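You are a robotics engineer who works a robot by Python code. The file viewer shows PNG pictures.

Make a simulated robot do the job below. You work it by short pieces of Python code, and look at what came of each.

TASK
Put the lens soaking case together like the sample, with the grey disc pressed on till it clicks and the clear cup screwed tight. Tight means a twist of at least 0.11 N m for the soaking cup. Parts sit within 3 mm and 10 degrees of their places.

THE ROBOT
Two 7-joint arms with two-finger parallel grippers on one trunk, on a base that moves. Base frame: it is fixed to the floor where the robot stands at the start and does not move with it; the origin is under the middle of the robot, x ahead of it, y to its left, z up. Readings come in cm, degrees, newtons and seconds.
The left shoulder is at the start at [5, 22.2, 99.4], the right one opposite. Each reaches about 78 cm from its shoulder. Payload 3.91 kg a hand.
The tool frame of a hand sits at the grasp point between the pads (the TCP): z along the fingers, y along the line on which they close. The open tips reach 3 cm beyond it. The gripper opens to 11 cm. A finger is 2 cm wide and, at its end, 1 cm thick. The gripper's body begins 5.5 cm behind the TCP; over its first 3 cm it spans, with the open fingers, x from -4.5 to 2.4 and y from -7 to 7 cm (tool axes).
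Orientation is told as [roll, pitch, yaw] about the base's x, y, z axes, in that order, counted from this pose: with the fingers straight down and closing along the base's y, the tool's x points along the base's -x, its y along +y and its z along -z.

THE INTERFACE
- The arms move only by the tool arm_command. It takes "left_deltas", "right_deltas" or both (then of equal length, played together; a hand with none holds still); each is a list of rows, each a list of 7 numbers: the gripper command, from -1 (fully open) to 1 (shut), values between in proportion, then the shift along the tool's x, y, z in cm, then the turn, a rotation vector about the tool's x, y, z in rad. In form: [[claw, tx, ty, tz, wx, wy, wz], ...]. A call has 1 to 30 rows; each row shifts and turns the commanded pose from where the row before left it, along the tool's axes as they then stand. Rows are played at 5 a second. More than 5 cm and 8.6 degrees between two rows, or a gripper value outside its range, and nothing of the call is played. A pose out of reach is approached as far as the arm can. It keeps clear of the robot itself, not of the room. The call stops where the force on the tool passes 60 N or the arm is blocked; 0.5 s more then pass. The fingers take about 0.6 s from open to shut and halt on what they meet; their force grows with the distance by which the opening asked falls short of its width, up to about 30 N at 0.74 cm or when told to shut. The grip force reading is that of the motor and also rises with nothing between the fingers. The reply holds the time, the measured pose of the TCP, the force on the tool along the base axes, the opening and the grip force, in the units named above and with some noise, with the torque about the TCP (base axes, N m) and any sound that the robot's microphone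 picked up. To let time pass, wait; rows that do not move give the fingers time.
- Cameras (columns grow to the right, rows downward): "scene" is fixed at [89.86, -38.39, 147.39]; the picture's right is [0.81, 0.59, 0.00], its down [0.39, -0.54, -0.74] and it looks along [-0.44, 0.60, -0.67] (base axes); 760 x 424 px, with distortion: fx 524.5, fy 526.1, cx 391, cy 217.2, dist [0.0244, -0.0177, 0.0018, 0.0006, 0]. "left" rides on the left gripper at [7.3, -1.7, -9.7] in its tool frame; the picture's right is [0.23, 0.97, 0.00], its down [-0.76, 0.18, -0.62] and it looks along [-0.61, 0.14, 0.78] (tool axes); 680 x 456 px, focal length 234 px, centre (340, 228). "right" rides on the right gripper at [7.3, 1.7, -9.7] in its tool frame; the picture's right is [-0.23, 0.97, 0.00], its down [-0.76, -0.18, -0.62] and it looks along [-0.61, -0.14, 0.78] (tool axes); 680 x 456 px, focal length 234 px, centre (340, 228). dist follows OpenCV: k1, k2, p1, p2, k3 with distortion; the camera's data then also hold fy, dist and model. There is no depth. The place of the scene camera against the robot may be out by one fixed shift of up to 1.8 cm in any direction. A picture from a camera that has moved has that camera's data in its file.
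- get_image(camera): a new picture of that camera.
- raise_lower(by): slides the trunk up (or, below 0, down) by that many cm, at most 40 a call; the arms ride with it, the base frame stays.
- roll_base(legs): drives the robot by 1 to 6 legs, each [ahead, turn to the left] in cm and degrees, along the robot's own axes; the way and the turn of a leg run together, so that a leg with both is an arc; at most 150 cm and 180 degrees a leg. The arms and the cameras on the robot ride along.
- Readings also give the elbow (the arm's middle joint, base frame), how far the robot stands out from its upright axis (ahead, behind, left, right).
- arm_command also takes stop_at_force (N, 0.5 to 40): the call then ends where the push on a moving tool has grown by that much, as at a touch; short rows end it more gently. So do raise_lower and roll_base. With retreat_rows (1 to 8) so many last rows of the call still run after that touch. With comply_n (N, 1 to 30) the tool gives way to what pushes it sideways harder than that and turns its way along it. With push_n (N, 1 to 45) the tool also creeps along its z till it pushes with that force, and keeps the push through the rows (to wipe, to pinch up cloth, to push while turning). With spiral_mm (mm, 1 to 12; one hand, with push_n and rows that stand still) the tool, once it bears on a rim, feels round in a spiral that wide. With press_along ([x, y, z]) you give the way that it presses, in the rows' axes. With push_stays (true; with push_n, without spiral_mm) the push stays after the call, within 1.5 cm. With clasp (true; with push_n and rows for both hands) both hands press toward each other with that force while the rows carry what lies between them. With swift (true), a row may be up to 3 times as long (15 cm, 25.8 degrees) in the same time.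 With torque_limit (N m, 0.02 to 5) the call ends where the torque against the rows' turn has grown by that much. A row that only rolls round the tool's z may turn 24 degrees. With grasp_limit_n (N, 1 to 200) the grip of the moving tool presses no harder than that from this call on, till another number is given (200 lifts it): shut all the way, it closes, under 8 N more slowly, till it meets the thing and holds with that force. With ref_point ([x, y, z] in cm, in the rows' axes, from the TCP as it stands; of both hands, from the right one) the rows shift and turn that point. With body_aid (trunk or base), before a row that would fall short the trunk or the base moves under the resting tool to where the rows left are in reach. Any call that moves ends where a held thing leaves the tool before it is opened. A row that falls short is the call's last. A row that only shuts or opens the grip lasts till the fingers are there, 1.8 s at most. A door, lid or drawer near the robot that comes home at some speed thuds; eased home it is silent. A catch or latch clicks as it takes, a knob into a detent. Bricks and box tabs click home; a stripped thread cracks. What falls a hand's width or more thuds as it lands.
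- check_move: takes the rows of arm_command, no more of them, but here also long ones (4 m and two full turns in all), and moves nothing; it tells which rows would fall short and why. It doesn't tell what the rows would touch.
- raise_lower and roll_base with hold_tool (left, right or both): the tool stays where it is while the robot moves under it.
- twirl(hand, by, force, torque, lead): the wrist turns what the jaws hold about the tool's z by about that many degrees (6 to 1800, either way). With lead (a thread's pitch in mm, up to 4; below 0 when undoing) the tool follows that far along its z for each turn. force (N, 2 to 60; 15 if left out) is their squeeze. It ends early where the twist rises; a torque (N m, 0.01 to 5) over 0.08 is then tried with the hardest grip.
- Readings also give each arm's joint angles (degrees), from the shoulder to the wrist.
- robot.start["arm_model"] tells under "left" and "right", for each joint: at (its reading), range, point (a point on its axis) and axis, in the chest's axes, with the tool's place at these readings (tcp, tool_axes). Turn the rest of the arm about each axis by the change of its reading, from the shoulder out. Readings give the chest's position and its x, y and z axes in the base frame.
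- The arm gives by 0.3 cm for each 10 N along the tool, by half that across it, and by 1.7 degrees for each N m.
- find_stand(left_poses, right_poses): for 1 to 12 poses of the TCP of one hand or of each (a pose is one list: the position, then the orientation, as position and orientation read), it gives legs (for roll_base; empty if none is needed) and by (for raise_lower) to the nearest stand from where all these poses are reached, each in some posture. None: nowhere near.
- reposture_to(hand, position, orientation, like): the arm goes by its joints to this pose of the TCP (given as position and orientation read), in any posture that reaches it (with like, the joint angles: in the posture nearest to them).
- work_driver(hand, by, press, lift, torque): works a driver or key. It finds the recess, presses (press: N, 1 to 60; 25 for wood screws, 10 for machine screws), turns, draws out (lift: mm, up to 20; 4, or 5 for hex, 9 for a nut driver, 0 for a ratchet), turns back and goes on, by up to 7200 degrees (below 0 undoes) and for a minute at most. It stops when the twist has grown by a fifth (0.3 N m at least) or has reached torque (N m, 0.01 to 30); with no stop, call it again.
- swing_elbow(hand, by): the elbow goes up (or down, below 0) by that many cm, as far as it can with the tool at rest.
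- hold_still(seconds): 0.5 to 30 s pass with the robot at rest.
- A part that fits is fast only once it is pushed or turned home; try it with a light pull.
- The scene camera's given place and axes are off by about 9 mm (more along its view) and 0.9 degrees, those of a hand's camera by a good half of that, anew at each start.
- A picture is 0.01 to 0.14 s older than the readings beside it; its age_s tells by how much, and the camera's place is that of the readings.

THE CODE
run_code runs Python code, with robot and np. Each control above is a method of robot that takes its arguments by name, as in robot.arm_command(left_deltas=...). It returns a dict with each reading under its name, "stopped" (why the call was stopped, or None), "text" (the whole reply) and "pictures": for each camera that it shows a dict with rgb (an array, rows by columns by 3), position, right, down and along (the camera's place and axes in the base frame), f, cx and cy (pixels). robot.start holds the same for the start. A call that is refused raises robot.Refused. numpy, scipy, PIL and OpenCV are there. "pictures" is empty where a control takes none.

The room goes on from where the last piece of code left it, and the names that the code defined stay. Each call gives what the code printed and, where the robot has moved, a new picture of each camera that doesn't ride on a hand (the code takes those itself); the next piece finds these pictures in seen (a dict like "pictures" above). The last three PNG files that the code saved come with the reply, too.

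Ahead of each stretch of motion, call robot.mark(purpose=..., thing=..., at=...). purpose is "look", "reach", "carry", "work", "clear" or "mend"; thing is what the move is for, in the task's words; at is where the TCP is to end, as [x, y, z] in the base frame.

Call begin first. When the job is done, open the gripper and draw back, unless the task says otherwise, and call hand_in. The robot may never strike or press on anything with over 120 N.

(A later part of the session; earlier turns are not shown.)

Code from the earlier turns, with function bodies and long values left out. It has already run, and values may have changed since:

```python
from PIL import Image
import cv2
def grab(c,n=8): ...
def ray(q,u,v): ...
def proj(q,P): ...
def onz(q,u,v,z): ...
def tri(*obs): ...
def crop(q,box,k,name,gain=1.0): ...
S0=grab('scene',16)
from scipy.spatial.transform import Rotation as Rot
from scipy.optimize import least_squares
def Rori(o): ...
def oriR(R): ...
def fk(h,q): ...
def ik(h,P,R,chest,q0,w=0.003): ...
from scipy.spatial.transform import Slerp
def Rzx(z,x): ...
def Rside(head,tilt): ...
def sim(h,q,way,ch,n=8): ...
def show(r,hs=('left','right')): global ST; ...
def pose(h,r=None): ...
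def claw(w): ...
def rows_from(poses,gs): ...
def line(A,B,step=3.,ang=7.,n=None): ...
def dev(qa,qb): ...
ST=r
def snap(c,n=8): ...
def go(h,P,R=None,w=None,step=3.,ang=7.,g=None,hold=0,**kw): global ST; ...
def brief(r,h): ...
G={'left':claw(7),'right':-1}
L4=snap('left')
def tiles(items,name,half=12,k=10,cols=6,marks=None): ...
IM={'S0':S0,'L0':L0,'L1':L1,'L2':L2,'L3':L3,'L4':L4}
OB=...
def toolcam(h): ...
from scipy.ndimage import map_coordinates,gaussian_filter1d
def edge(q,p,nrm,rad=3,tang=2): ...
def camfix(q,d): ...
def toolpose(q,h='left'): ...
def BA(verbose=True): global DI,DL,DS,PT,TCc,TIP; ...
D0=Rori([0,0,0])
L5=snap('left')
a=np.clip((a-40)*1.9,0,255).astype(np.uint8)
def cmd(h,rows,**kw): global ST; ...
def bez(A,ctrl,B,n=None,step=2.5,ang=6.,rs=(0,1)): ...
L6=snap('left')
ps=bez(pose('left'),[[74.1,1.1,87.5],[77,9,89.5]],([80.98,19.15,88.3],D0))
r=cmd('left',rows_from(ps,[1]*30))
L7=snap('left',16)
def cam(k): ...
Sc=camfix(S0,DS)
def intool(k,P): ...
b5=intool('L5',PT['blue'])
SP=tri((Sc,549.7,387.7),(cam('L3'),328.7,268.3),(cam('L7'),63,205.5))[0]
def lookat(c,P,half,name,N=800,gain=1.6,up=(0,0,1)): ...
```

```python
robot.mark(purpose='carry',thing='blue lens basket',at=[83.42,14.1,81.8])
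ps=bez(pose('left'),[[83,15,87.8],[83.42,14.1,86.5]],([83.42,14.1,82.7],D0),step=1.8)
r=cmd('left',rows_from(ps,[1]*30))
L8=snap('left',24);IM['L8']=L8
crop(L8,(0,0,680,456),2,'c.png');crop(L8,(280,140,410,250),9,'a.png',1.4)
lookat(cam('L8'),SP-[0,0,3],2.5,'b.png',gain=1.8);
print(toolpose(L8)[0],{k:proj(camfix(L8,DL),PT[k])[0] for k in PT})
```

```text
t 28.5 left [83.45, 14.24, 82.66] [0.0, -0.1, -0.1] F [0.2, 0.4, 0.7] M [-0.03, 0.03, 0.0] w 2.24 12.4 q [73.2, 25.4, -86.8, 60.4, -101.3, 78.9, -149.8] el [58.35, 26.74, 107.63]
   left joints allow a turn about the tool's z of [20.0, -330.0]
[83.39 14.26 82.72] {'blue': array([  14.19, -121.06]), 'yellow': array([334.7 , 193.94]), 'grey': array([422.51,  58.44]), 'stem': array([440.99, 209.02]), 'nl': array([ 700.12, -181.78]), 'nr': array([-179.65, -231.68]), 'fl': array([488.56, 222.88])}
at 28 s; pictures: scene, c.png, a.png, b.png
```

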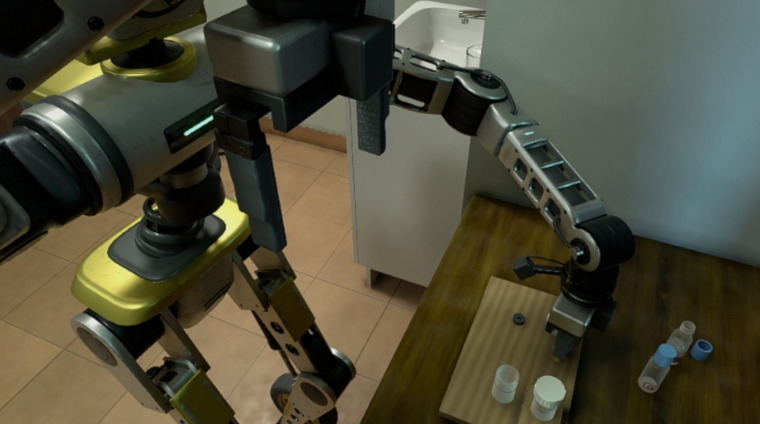

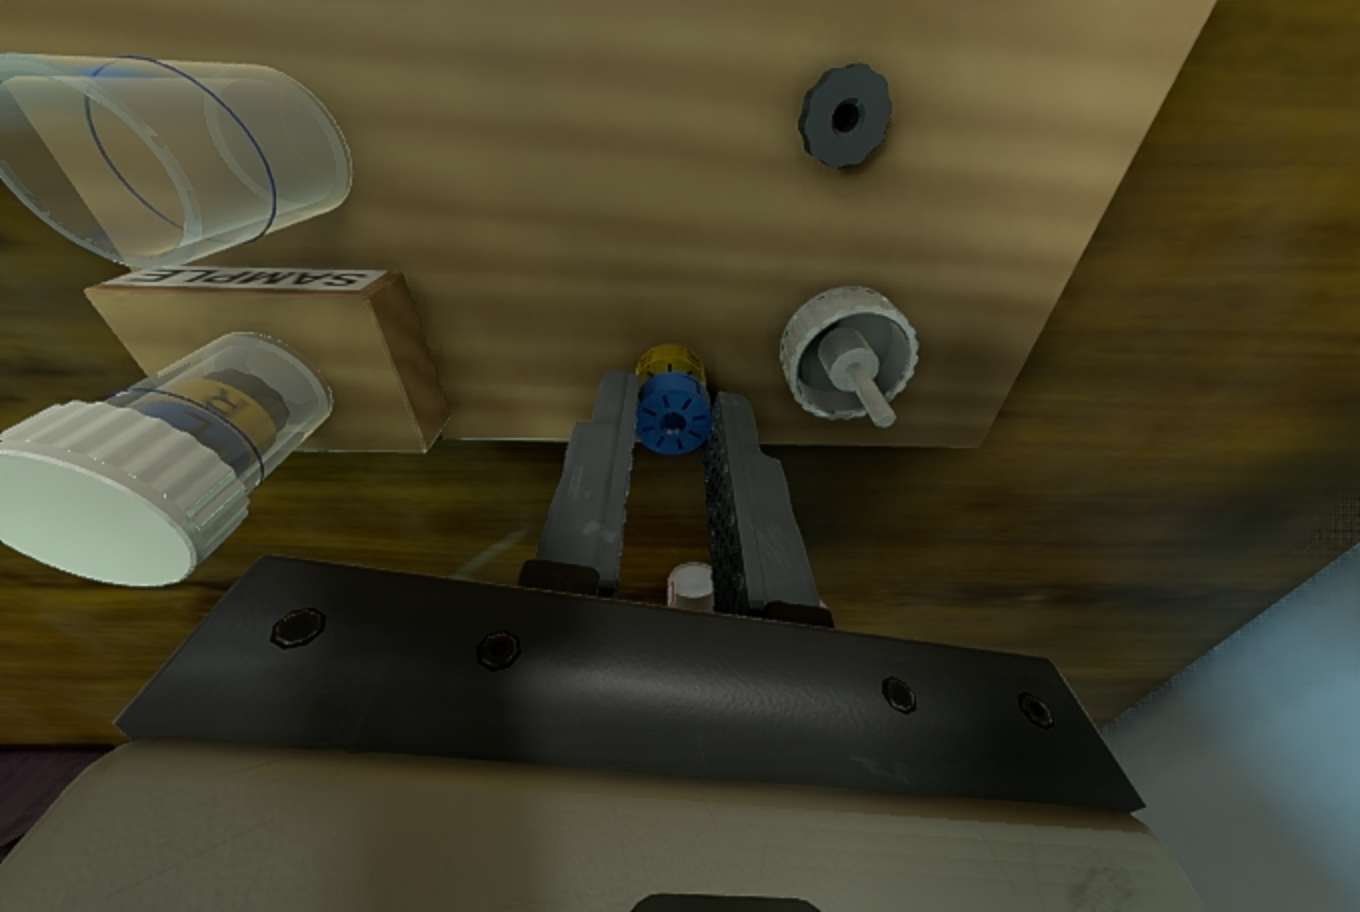

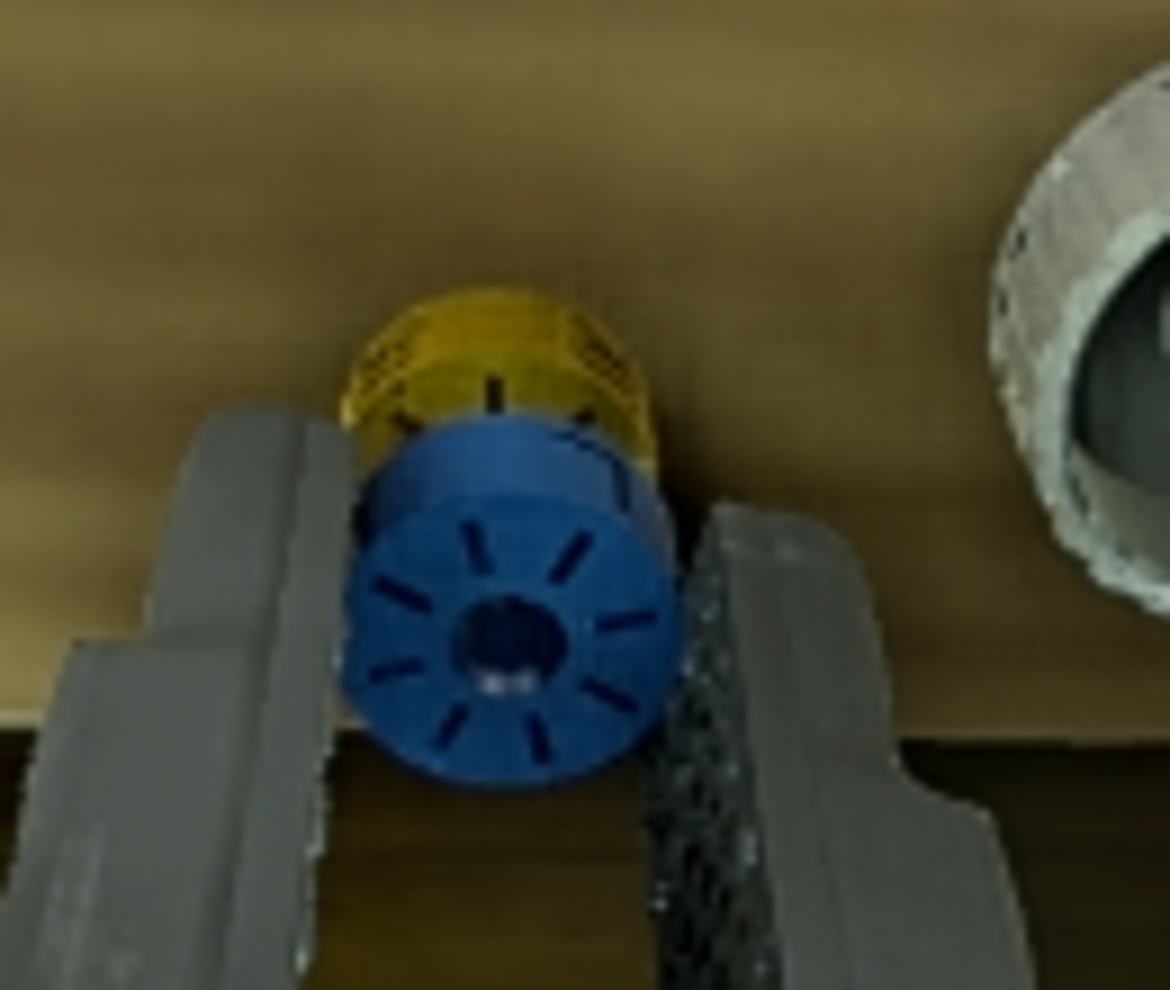

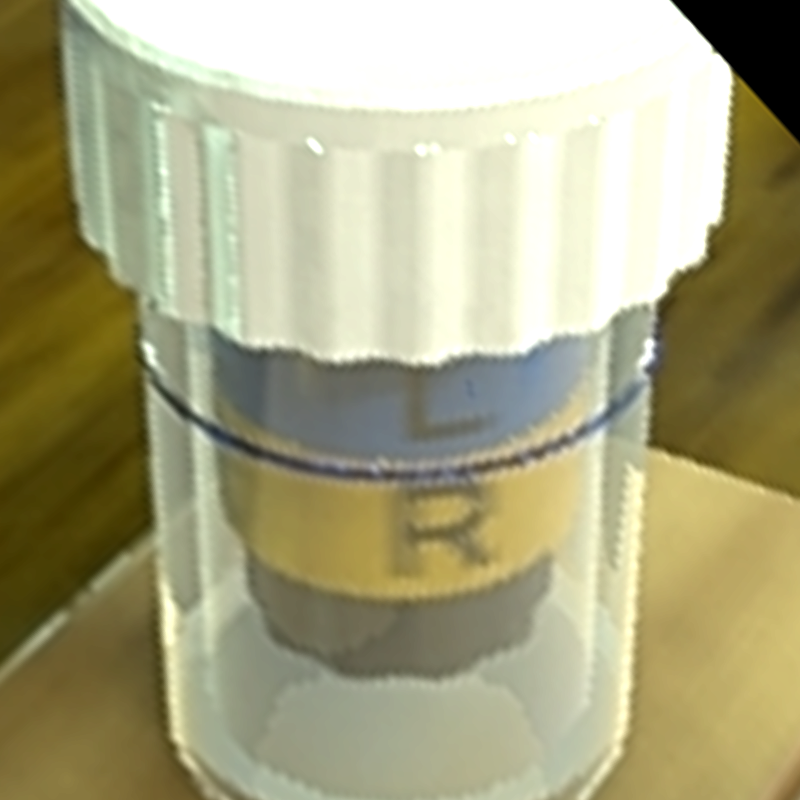

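```python
OB['stem']['L8']=(441.7,209.3);OB['grey']['L8']=(422.7,58.2);OB['fl']['L8']=(489,223)
s=BA()
def unwrap(c,C,r,z0,z1,a0=90,a1=290,k=6):
    a=np.radians(np.linspace(a0,a1,(a1-a0)*k));z=np.linspace(z1,z0,int(abs(z1-z0)/(r*np.radians(1/k))*.6))
    X=np.stack([C[0]+r*np.cos(a)[None]+0*z[:,None],C[1]+r*np.sin(a)[None]+0*z[:,None],z[:,None]+0*a[None]],-1)
    uv=proj(c,X.reshape(-1,3)).reshape(len(z),len(a),2).astype(np.float32);o=cv2.remap(c['rgb'],uv[...,0],uv[...,1],cv2.INTER_CUBIC)
    o=np.clip(o*2.,0,255).astype(np.uint8)
    for t in range(a0,a1,20): cv2.putText(o,str(t),((t-a0)*k,12),0,.4,(255,255,255),1)
    return o
zb=PT['nl'][2];zt=PT['blue'][2]
Image.fromarray(np.vstack([unwrap(cam('L5'),PT['blue'],1.17,zb,zt),unwrap(cam('L8'),PT['yellow'],1.17,zb,zt),unwrap(cam('L7'),PT['yellow'],1.17,zb,zt),unwrap(cam('L5'),PT['yellow'],1.17,zb,zt),unwrap(cam('L4'),PT['yellow'],1.17,zb,zt)])).save('a.png')
print('yellow in tool',intool('L8',PT['yellow']),'blue',intool('L5',PT['blue']))
def circ(C,r,a0=0,a1=360,n=60):
    a=np.radians(np.linspace(a0,a1,n));return np.array(C)+np.stack([r*np.cos(a),r*np.sin(a),0*a],1)
def overlay(c,curves,box,k,name,gain=1.4):
    W,H=(box[2]-box[0])*k,(box[3]-box[1])*k
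    t=cv2.warpAffine(c['rgb'],np.array([[1/k,0,box[0]],[0,1/k,box[1]]]),(W,H),flags=cv2.INTER_CUBIC|cv2.WARP_INVERSE_MAP);t=np.clip(t*gain,0,255).astype(np.uint8)
    for X in curves:
        for u,v in proj(c,X): cv2.circle(t,(int(round((u-box[0])*k)),int(round((v-box[1])*k))),1,(255,0,0),-1)
    Image.fromarray(t).save(name)
def tcam(q,T=None):
    o=dict(T or TCc);o['rgb']=q['rgb'];return o
y=intool('L8',PT['yellow'])
overlay(tcam(L8),[circ([.03,.01,2.29],1.16),circ([.03,.01,3.39],1.16,-90,90,30),circ(y,1.16,-90,90,30),circ(y+[0,0,1.1],1.16,-90,90,30)],(300,160,375,235),12,'b.png')
tiles([(L8,OB[k]['L8'],k) for k in OB if 'L8' in OB[k]],'c.png',half=14)
```

```text
rms 0.7562363970271715 max 3.0332627917493364 cam [ 7.62 -1.71 -9.2 ] [0.14 0.69 0.01] sd [0.02 0.1  0.13] [0.1  0.09 0.07] scene [-0.64 -0.   -0.83] [0.24 0.29 0.3 ] tip [0.98 2.95 0.05] [ 2.23  5.48 -5.53 -7.39  2.27  4.59  2.52 -6.37]
blue [74.11  1.13 78.5 ] [0.06 0.03 0.17]
yellow [83.39 14.15 78.5 ] [0.07 0.05 0.17]
grey [75.41 16.61 78.26] [0.06 0.04 0.17]
stem [81.   19.19 82.03] [0.06 0.05 0.17]
nl [67.23 23.01 77.39] [0.06 0.07 0.17]
nr [73.04 -4.36 77.39] [0.06 0.04 0.17]
fl [83.8  26.59 77.39] [0.08 0.08 0.17]
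L0 [0.02 0.02 0.01] [-0.03  0.07 -0.06]
L2 [ 0.02  0.   -0.  ] [-0.04  0.07 -0.26]
L3 [-0.04  0.06  0.  ] [-0.04 -0.06  0.  ]
L4 [ 0.01 -0.05  0.1 ] [ 0.12 -0.04  0.04]
L5 [-0.   -0.05 -0.05] [ 0.02 -0.02  0.04]
L7 [ 0.    0.01 -0.06] [-0.01 -0.01  0.  ]
L8 [-0.01 -0.01  0.02] [ 0.01 -0.01  0.02]
yellow in tool [ 0.01 -0.09  4.2 ] blue [ 0.04 -0.02  2.28]
at 28 s; pictures: a.png, b.png, c.png
```

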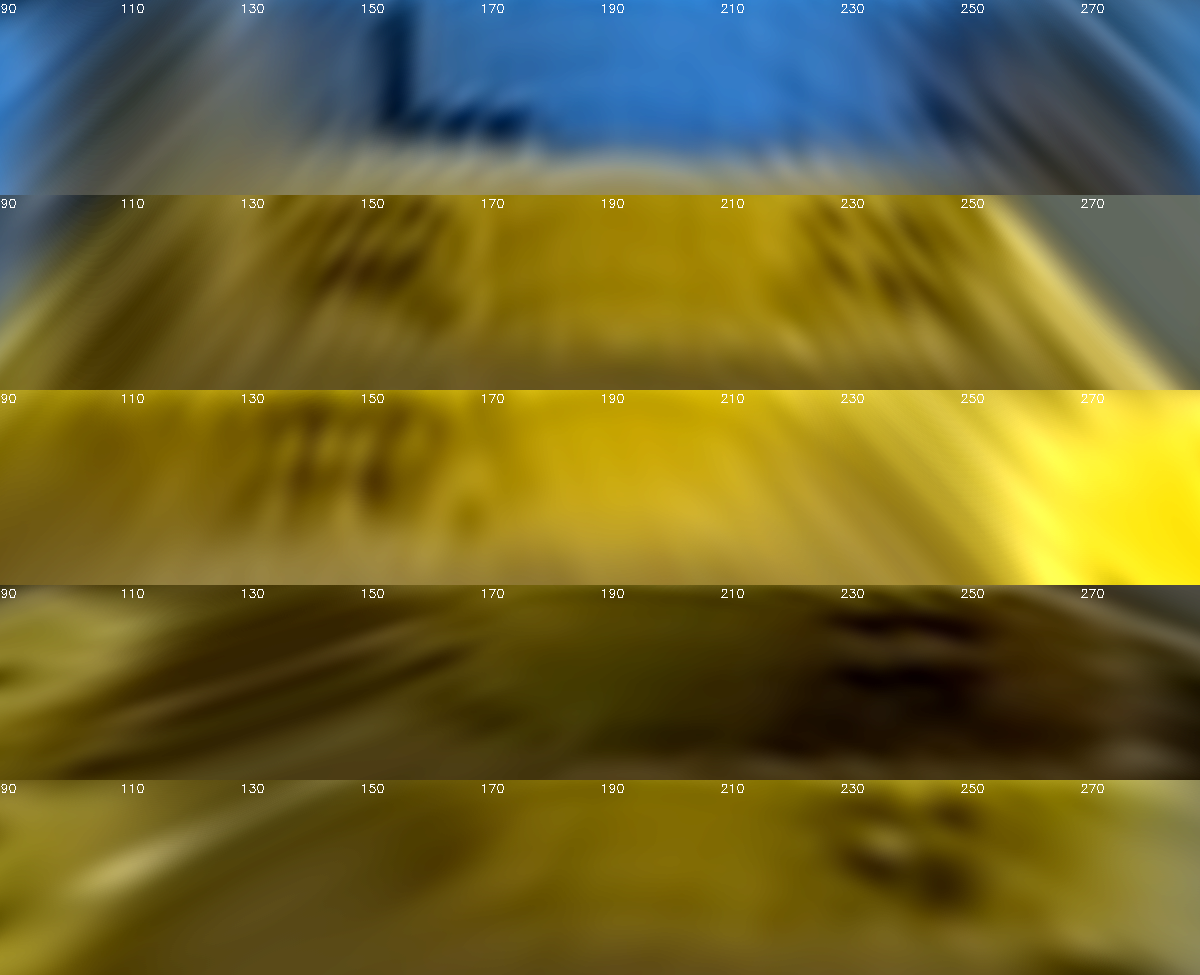

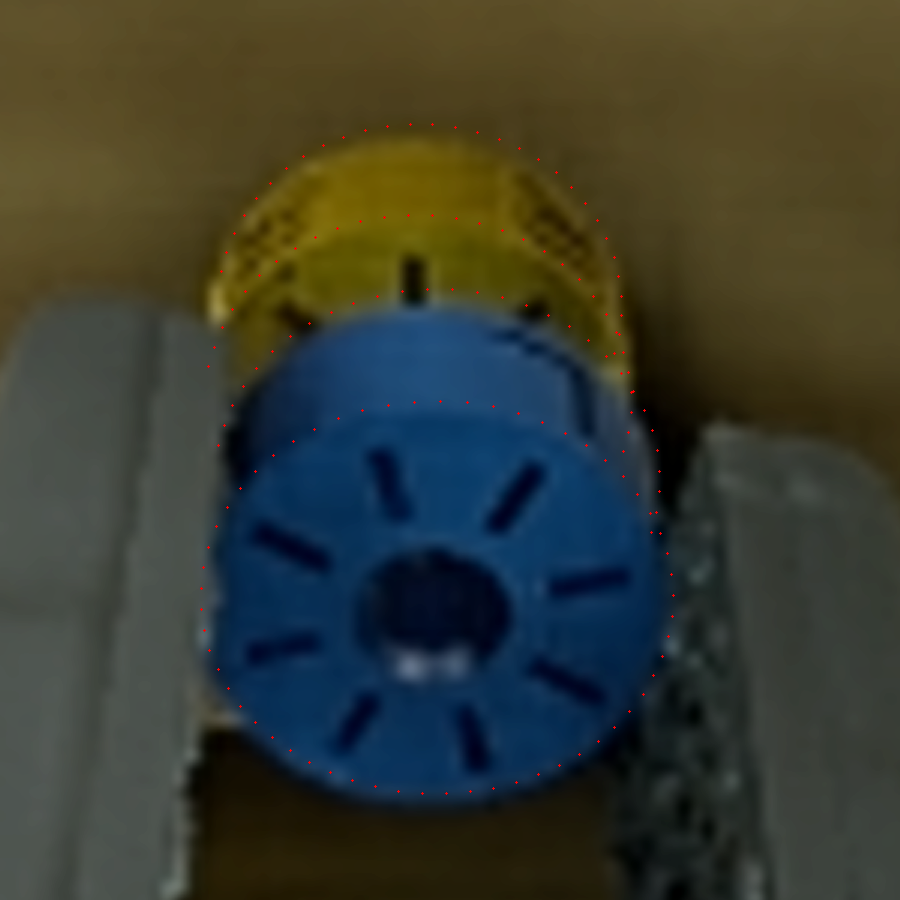

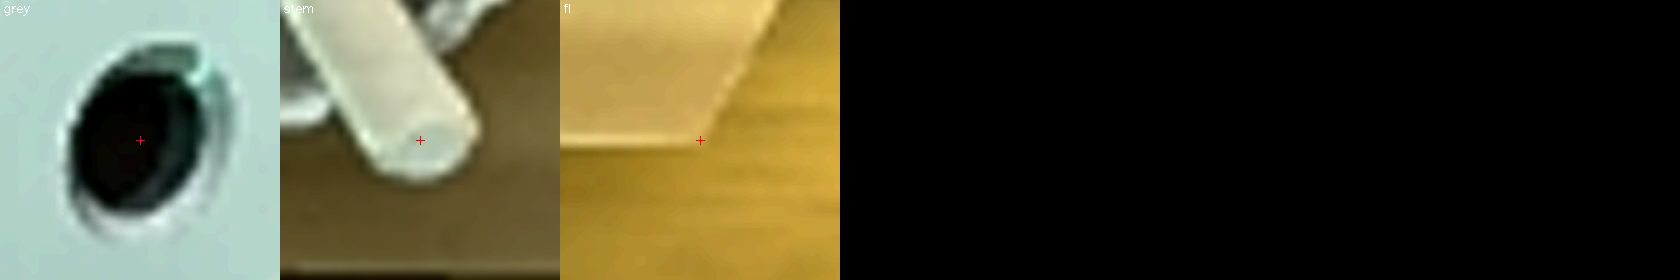

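```python
w=np.radians(8)
r=cmd('left',[[1,-.02,-.08,.2,0,0,w],[1,0,0,.2,0,0,w]]+[[1,0,0,.07,0,0,0]]*10,stop_at_force=2)
L9=snap('left');IM['L9']=L9
crop(L9,(280,140,410,250),9,'a.png',1.4)
print(toolpose(L9)[0])
```

```text
t 31.3 left [83.55, 14.07, 81.73] [-0.1, 0.0, -15.8] F [-0.3, -0.3, 0.2] M [0.04, 0.03, 0.02] w 2.24 12.8 q [72.8, 24.6, -87.8, 59.1, -100.9, 77.7, -166.0] el [58.04, 26.47, 107.43]
   left joints allow a turn about the tool's z of [0.0, -340.0]
   stopped in row 12 (left hand) the force on the tool changed by as much as was asked; the commanded pose now lies on the row's line, as far along as the tool got
  STOP stopped in row 12 (left hand): the force on the tool changed by as much as was asked; the commanded pose now lies on the row's line, as far along as the tool got
[83.35 14.08 81.77]
at 31 s; pictures: scene, a.png
```

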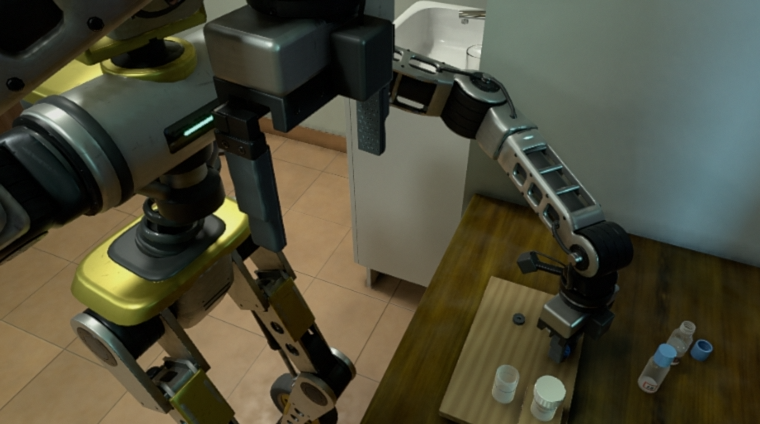

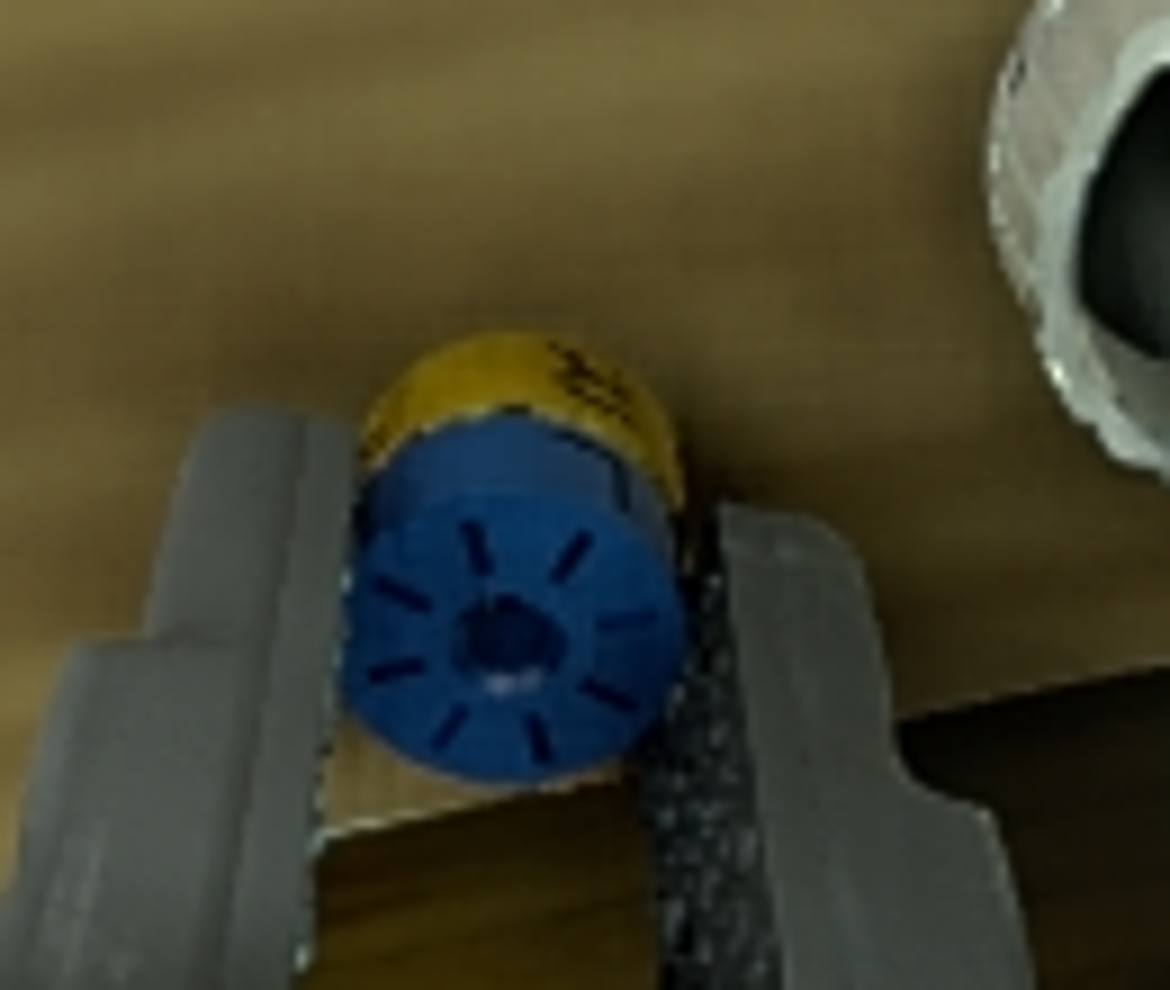

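```python
def fitc(c,C,r,a0,a1,n=24,free_r=False,rad=2.5,it=3,chan=None):
    C=np.array(C,float);img=c['rgb'].astype(np.float32)
    if chan is not None: img=(img@np.array(chan,np.float32))[...,None]
    angs=np.concatenate([np.linspace(x,y,n) for x,y in zip(np.atleast_1d(a0),np.atleast_1d(a1))]);a=np.radians(angs);U=np.stack([np.cos(a),np.sin(a),0*a],1)
    for _ in range(it):
        uv=proj(c,C+r*U);t=proj(c,C+r*np.stack([np.cos(a+.01),np.sin(a+.01),0*a],1))-uv;t/=np.linalg.norm(t,axis=1)[:,None];nr=np.stack([t[:,1],-t[:,0]],1)
        s=np.arange(-rad,rad+.01,.05);xy=uv[:,None]+s[None,:,None]*nr[:,None]
        pr=np.stack([map_coordinates(img[...,k],[xy[...,1],xy[...,0]],order=1) for k in range(img.shape[2])],-1)
        g=np.linalg.norm(gaussian_filter1d(pr,10,axis=1,order=1,mode='nearest'),axis=2);E=uv+s[g.argmax(1)][:,None]*nr
        f=lambda x:((proj(c,[x[0],x[1],C[2]]+(x[2] if free_r else r)*U)-E)*nr).sum(1)
        o=least_squares(f,[C[0],C[1],r],loss='cauchy',f_scale=.3);C[:2]=o.x[:2];r=o.x[2] if free_r else r
    return C,round(float(r),3),round(float(np.median(abs(o.fun))),2)
np.set_printoptions(precision=3)
c=tcam(L9)
for zt in (2.2,):
    bt=fitc(c,[0,0,zt],1.15,100,260,free_r=True,chan=[1,0,-1]);print('blue top',bt,fitc(tcam(L5),[0,0,zt],1.15,70,290,free_r=True,chan=[1,0,-1]))
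    print(fitc(c,[0,0,zt],1.15,100,260,chan=[1,0,-1]))
    for th in (1.0,1.1):
        print(th,'blue bot',fitc(c,[0,0,zt+th],1.15,-75,60,chan=[1,0,-1]),'yellow bot',fitc(c,[0,0.05,zt+2*th],1.15,-75,60,chan=[.5,.5,-2]))
```

```text
blue top (array([ 0.034, -0.017,  2.2  ]), 1.142, 0.1) (array([ 0.061, -0.04 ,  2.2  ]), 1.178, 0.1)
(array([ 0.044, -0.018,  2.2  ]), 1.15, 0.1)
1.0 blue bot (array([ 0.042, -0.018,  3.2  ]), 1.15, 0.17) yellow bot (array([0.1  , 0.053, 4.2  ]), 1.15, 0.19)
1.1 blue bot (array([-0.007, -0.004,  3.3  ]), 1.15, 0.15) yellow bot (array([0.005, 0.069, 4.4  ]), 1.15, 0.19)
at 31 s; pictures: none, as the robot has not moved
```

```python
r=cmd('left',[[1,.055,.07,-.02,0,0,0],[1,0,0,0.0,0,0,0]])
L9b=snap('left');c=tcam(L9b)
print('blue top',fitc(c,[0,0,2.2],1.15,100,260,chan=[1,0,-1]),'blue bot',fitc(c,[0,0,3.2],1.15,-75,60,chan=[1,0,-1]),'yellow bot',fitc(c,[0.05,0.0,4.2],1.15,-75,60,chan=[.5,.5,-2]))
crop(L9b,(280,140,410,250),9,'a.png',1.4)
```

```text
t 31.8 left [83.5, 14.06, 81.74] [-0.1, 0.0, -15.8] F [0.4, -0.2, -0.3] M [0.01, 0.01, 0.02] w 2.24 13.2 q [72.8, 24.8, -87.8, 59.3, -100.9, 77.7, -165.9] el [58.01, 26.32, 107.33]
   left joints allow a turn about the tool's z of [0.0, -340.0]
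blue top (array([ 0.045, -0.021,  2.2  ]), 1.15, 0.09) blue bot (array([ 0.034, -0.028,  3.2  ]), 1.15, 0.08) yellow bot (array([ 0.026, -0.008,  4.2  ]), 1.15, 0.24)
at 32 s; pictures: scene, a.png
```

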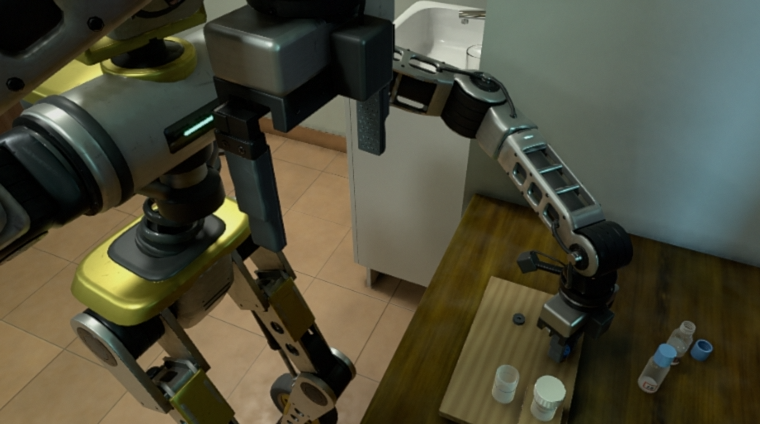

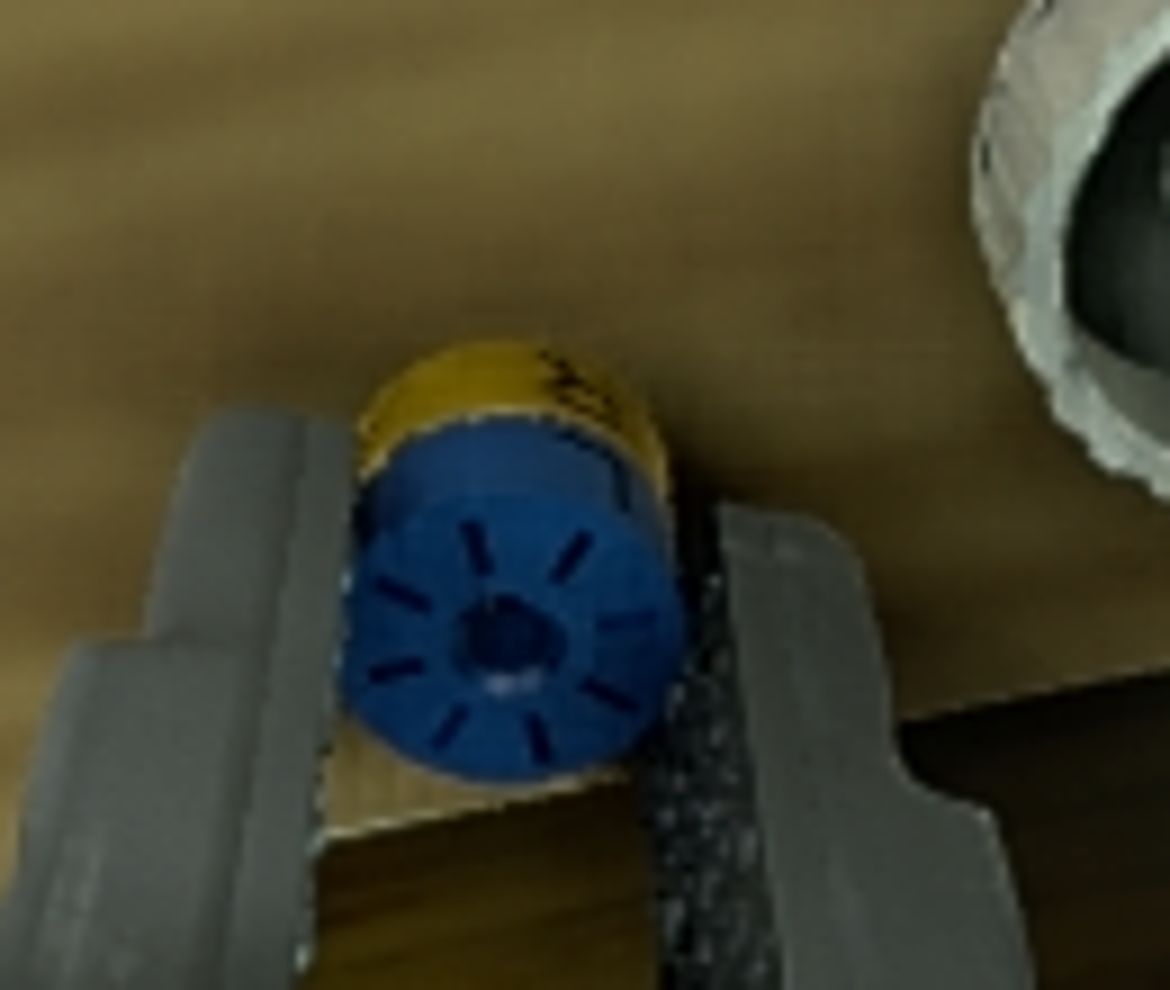

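```python
PAIR=pose('left')[0]
robot.mark(purpose='clear',thing='blue lens basket',at=[83.4,14.1,83])
g=claw(3.3)
r=cmd('left',[[g,0,0,0,0,0,0]])
robot.mark(purpose='reach',thing='grey disc',at=[75.41,16.58,80.7])
ps=bez(pose('left'),[[83.5,14.06,85.5],[79,12.5,85],[75.41,16.58,85]],([75.41,16.58,80.72],D0),step=1.8)
for p in ps: print(p[0])
r=cmd('left',rows_from(ps,[g]*30))
L10=snap('left');IM['L10']=L10
crop(L10,(0,0,680,456),2,'c.png');crop(L10,(280,140,410,250),9,'a.png',1.4)
print(toolpose(L10)[0],intool('L10',PT['grey']))
```

```text
t 32.4 left [83.5, 14.06, 81.73] [-0.1, -0.1, -16.4] F [0.5, 0.6, -0.2] M [0.0, 0.0, 0.0] w 3.33 0.1 q [72.8, 24.8, -87.8, 59.3, -100.9, 77.7, -166.4] el [58.01, 26.32, 107.33]
   left_mean force [0.15, 0.17, 0.13]
   right_mean force [0.02, 0.01, -0.22]
   left joints allow a turn about the tool's z of [0.0, -340.0]
[83.5  14.06 81.73]
[83.342 14.015 82.771]
[82.467 13.878 83.953]
[80.809 13.925 84.596]
[78.929 14.381 84.614]
[77.239 15.168 84.097]
[76.041 15.997 83.068]
[75.505 16.48  81.766]
[75.41 16.58 80.72]
t 34.5 left [75.22, 16.58, 80.78] [0.1, 0.1, 0.2] F [0.7, 0.4, -0.1] M [0.02, 0.0, 0.01] w 3.33 0.1 q [69.1, 41.1, -88.8, 85.9, -105.0, 76.6, -138.9] el [52.94, 33.38, 107.13]
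   left joints allow a turn about the tool's z of [30.0, -320.0]
[75.127 16.757 80.89 ] [-0.283 -0.151  2.629]
at 34 s; pictures: scene, c.png, a.png
```

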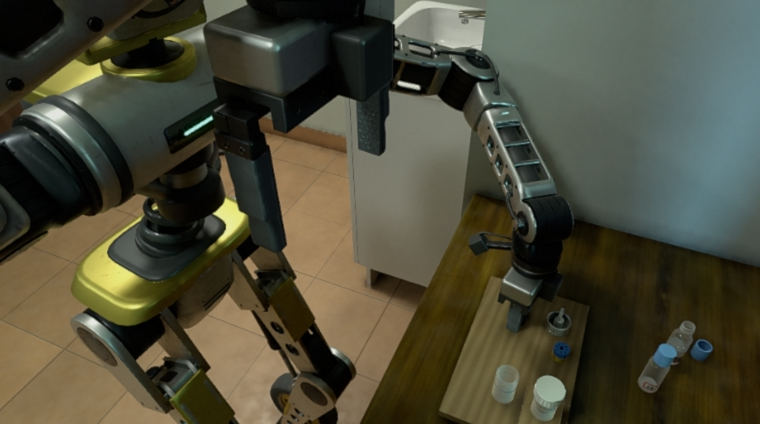

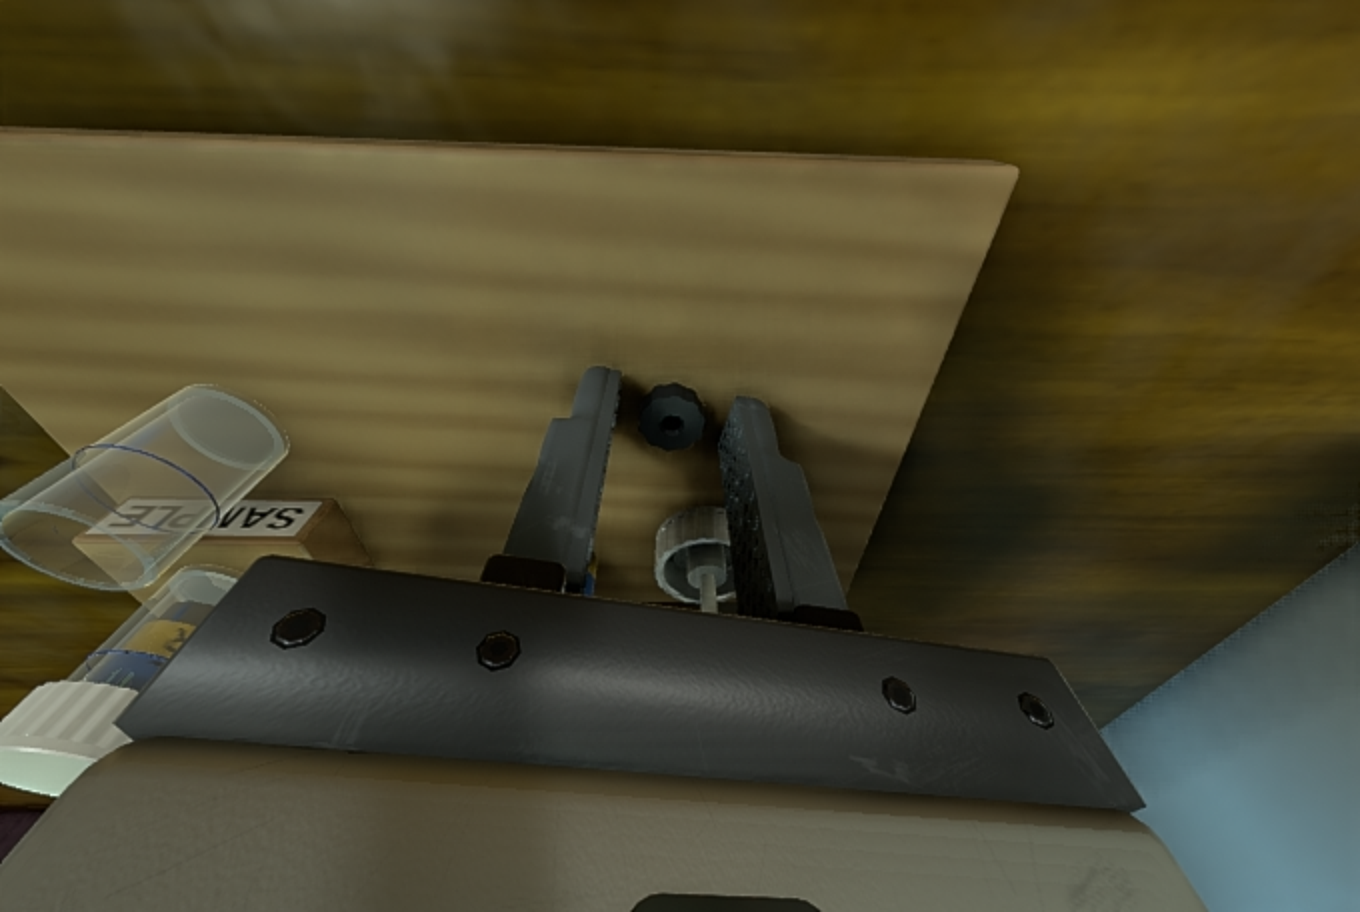

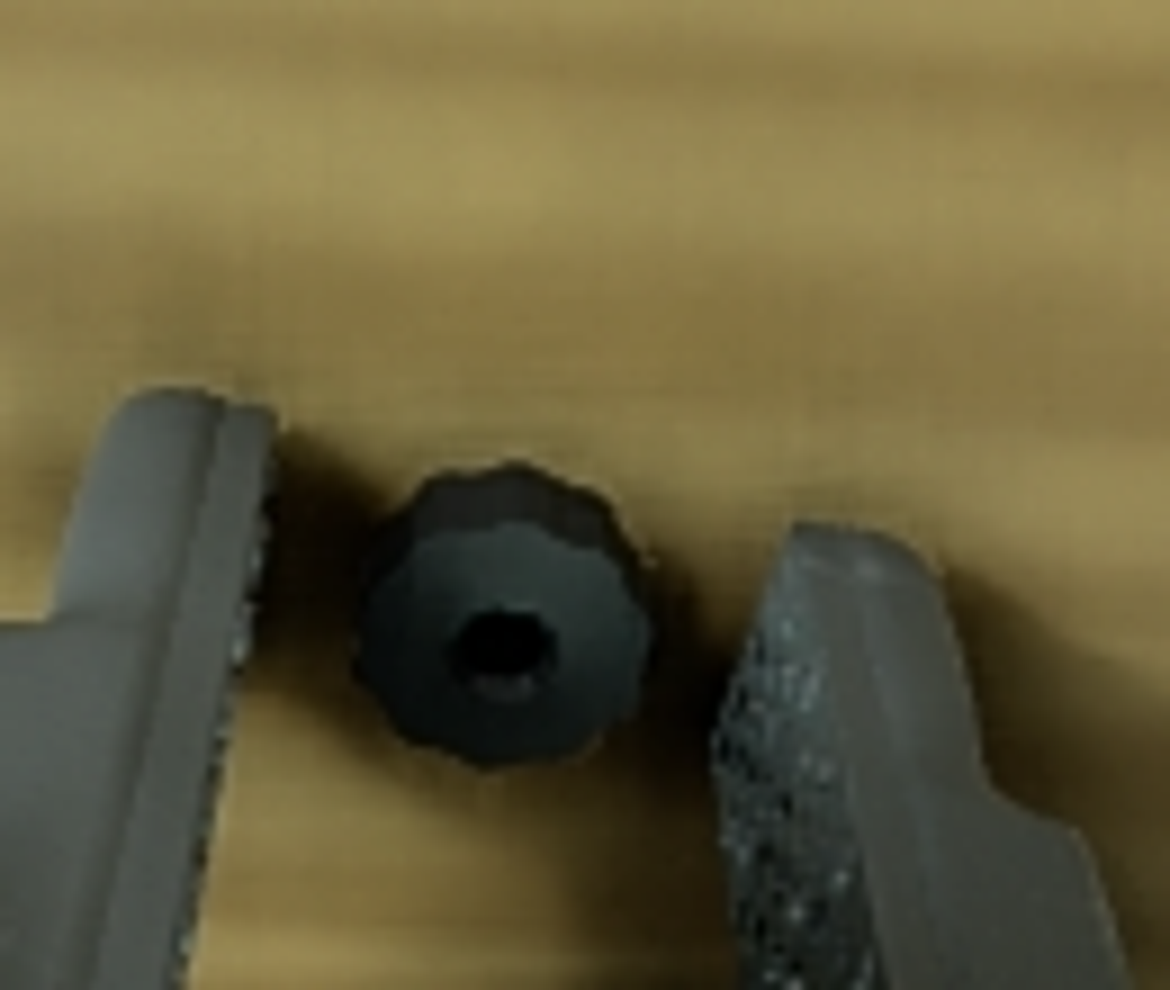

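```python
r=cmd('left',[[g,-.2,-.07,.05,0,0,0],[1,0,0,0,0,0,0]])
assert 1.5<r['left_gripper_width']<2.3
robot.mark(purpose='carry',thing='grey disc',at=[74.5,0.2,80.7])
P=pose('left')[0]
ps=bez(pose('left'),[P+[0,0,4],[74.5,.2,84.7]],([74.5,.2,P[2]+.3],D0),step=2.2)
r=cmd('left',rows_from(ps,[1]*30))
r=cmd('left',[[1,0,0,.08,0,0,0]]*8,stop_at_force=2)
L11=snap('left');IM['L11']=L11
crop(L11,(280,140,410,250),9,'a.png',1.4)
```

```text
t 35.6 left [75.42, 16.53, 80.57] [0.1, 0.2, 0.2] F [-0.7, -0.3, -0.8] M [0.0, 0.02, -0.02] w 1.87 13.5 q [69.1, 40.7, -88.8, 85.3, -105.0, 76.7, -139.1] el [53.23, 33.17, 106.79]
   left joints allow a turn about the tool's z of [30.0, -320.0]
t 37.8 left [74.61, 0.13, 81.11] [-0.3, -0.1, 0.1] F [-0.5, 0.1, -0.2] M [0.0, 0.02, -0.01] w 1.87 13.2 q [69.4, 19.2, -90.2, 82.9, -108.5, 80.6, -120.0] el [58.77, 24.17, 105.42]
   left joints allow a turn about the tool's z of [50.0, -320.0]
t 39.8 left [74.59, 0.23, 80.66] [-0.3, -0.1, 0.1] F [0.3, -0.6, -0.1] M [-0.01, 0.0, 0.0] w 1.87 14.1 q [69.1, 19.2, -90.4, 82.6, -108.8, 80.1, -120.2] el [58.52, 23.52, 105.13]
   left joints allow a turn about the tool's z of [50.0, -320.0]
   stopped in row 8 (left hand) the force on the tool changed by as much as was asked; the commanded pose now lies on the row's line, as far along as the tool got
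  STOP stopped in row 8 (left hand): the force on the tool changed by as much as was asked; the commanded pose now lies on the row's line, as far along as the tool got
at 40 s; pictures: scene, a.png
```

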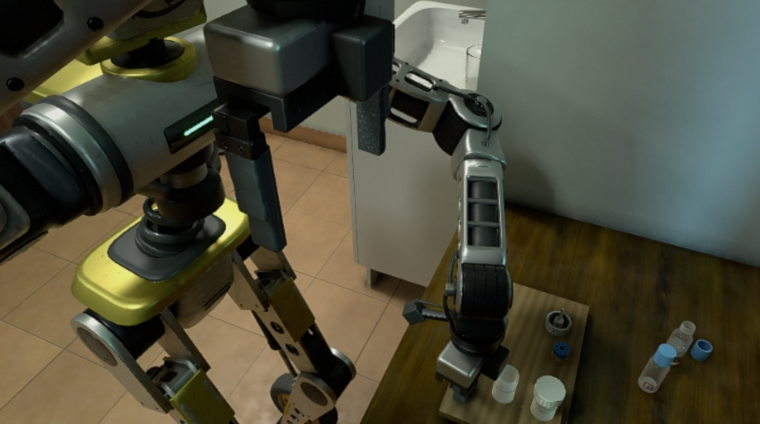

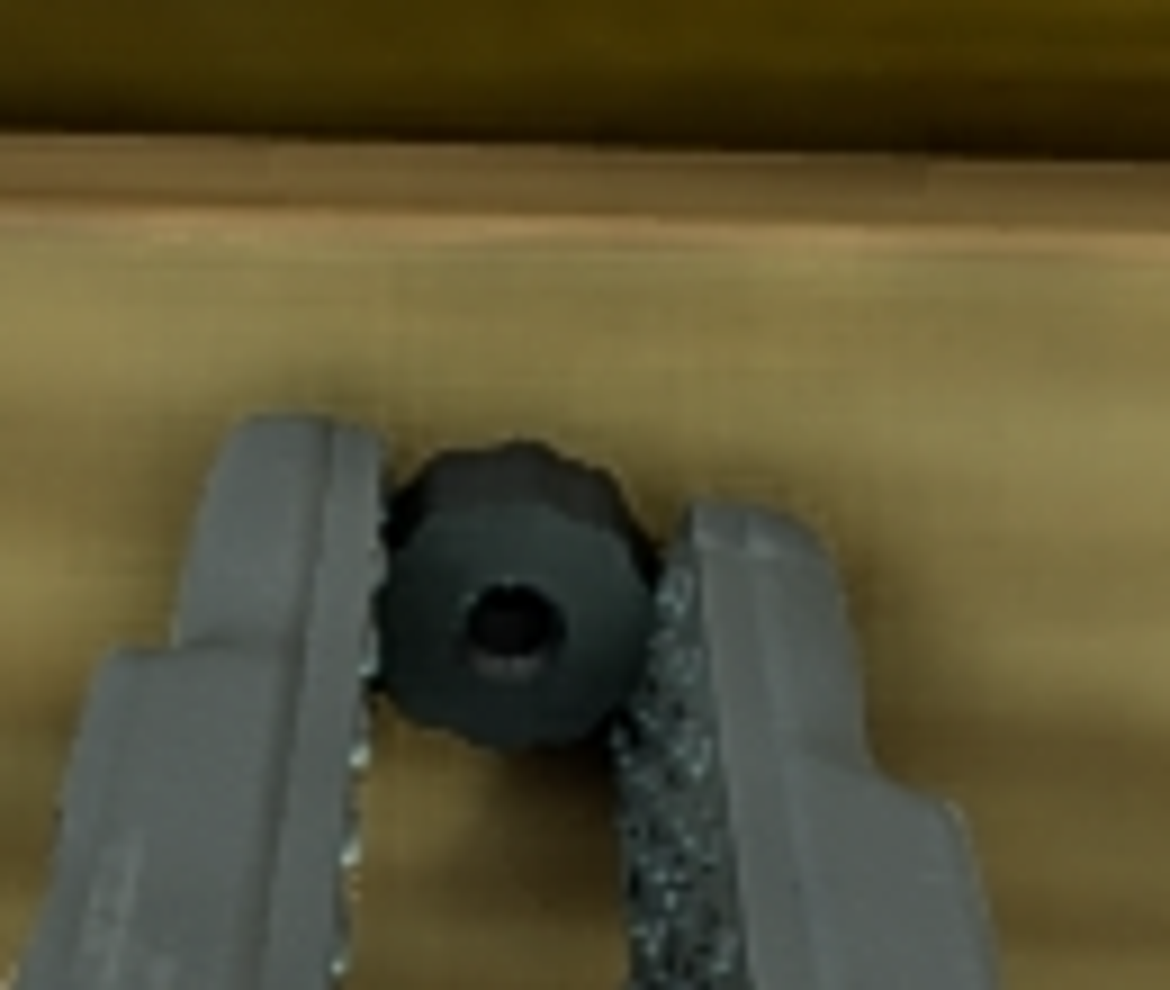

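```python
robot.mark(purpose='clear',thing='grey disc',at=[74.6,0.2,82])
r=cmd('left',[[g,0,0,0,0,0,0]])
L12=snap('left',16);IM['L12']=L12;GREY=pose('left')
robot.mark(purpose='reach',thing='blue and yellow lens baskets',at=[83.43,14.1,80.75])
ps=bez(pose('left'),[[74.6,.2,86],[74.6,11,88],[83.43,14.1,88]],([83.43,14.1,80.75],D0),step=2.2)
for p in ps: print(p[0])
r=cmd('left',rows_from(ps,[claw(3.6)]*30))
L13=snap('left');IM['L13']=L13
crop(L12,(280,140,410,250),9,'b.png',1.4);crop(L13,(280,140,410,250),9,'a.png',1.4)
c=tcam(L13)
print('blue top',fitc(c,[0,0,1.2],1.15,80,280,chan=[1,0,-1],rad=4),'yellow bot',fitc(c,[0.0,0.0,3.2],1.15,-75,60,chan=[.5,.5,-2],rad=4))
```

```text
t 40.1 left [74.66, 0.27, 80.69] [-0.3, -0.1, 0.1] F [-0.1, -0.5, 0.0] M [0.0, 0.03, -0.03] w 3.29 0.0 q [69.1, 19.2, -90.4, 82.4, -108.8, 80.1, -120.4] el [58.39, 23.55, 105.29]
   left_mean force [0.21, -0.04, 0.18]
   right_mean force [0.0, -0.26, -0.15]
   left joints allow a turn about the tool's z of [50.0, -320.0]
[74.66  0.27 80.69]
[74.655  0.505 81.982]
[74.74   1.48  83.468]
[75.054  3.151 84.782]
[75.698  5.246 85.788]
[76.726  7.51  86.431]
[78.132  9.71  86.634]
[79.811 11.617 86.288]
[81.492 13.013 85.289]
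[82.737 13.781 83.728]
[83.312 14.054 82.063]
[83.43 14.1  80.75]
t 42.8 left [83.37, 14.05, 80.68] [0.1, 0.1, 0.0] F [-0.2, -0.1, -0.9] M [0.04, -0.02, 0.01] w 3.62 0.1 q [71.4, 23.9, -87.1, 57.8, -102.0, 77.2, -150.5] el [58.07, 25.87, 106.62]
   left joints allow a turn about the tool's z of [20.0, -330.0]
blue top (array([-0.017,  0.173,  1.2  ]), 1.15, 0.18) yellow bot (array([-0.091, -0.017,  3.2  ]), 1.15, 0.77)
at 43 s; pictures: scene, b.png, a.png
```

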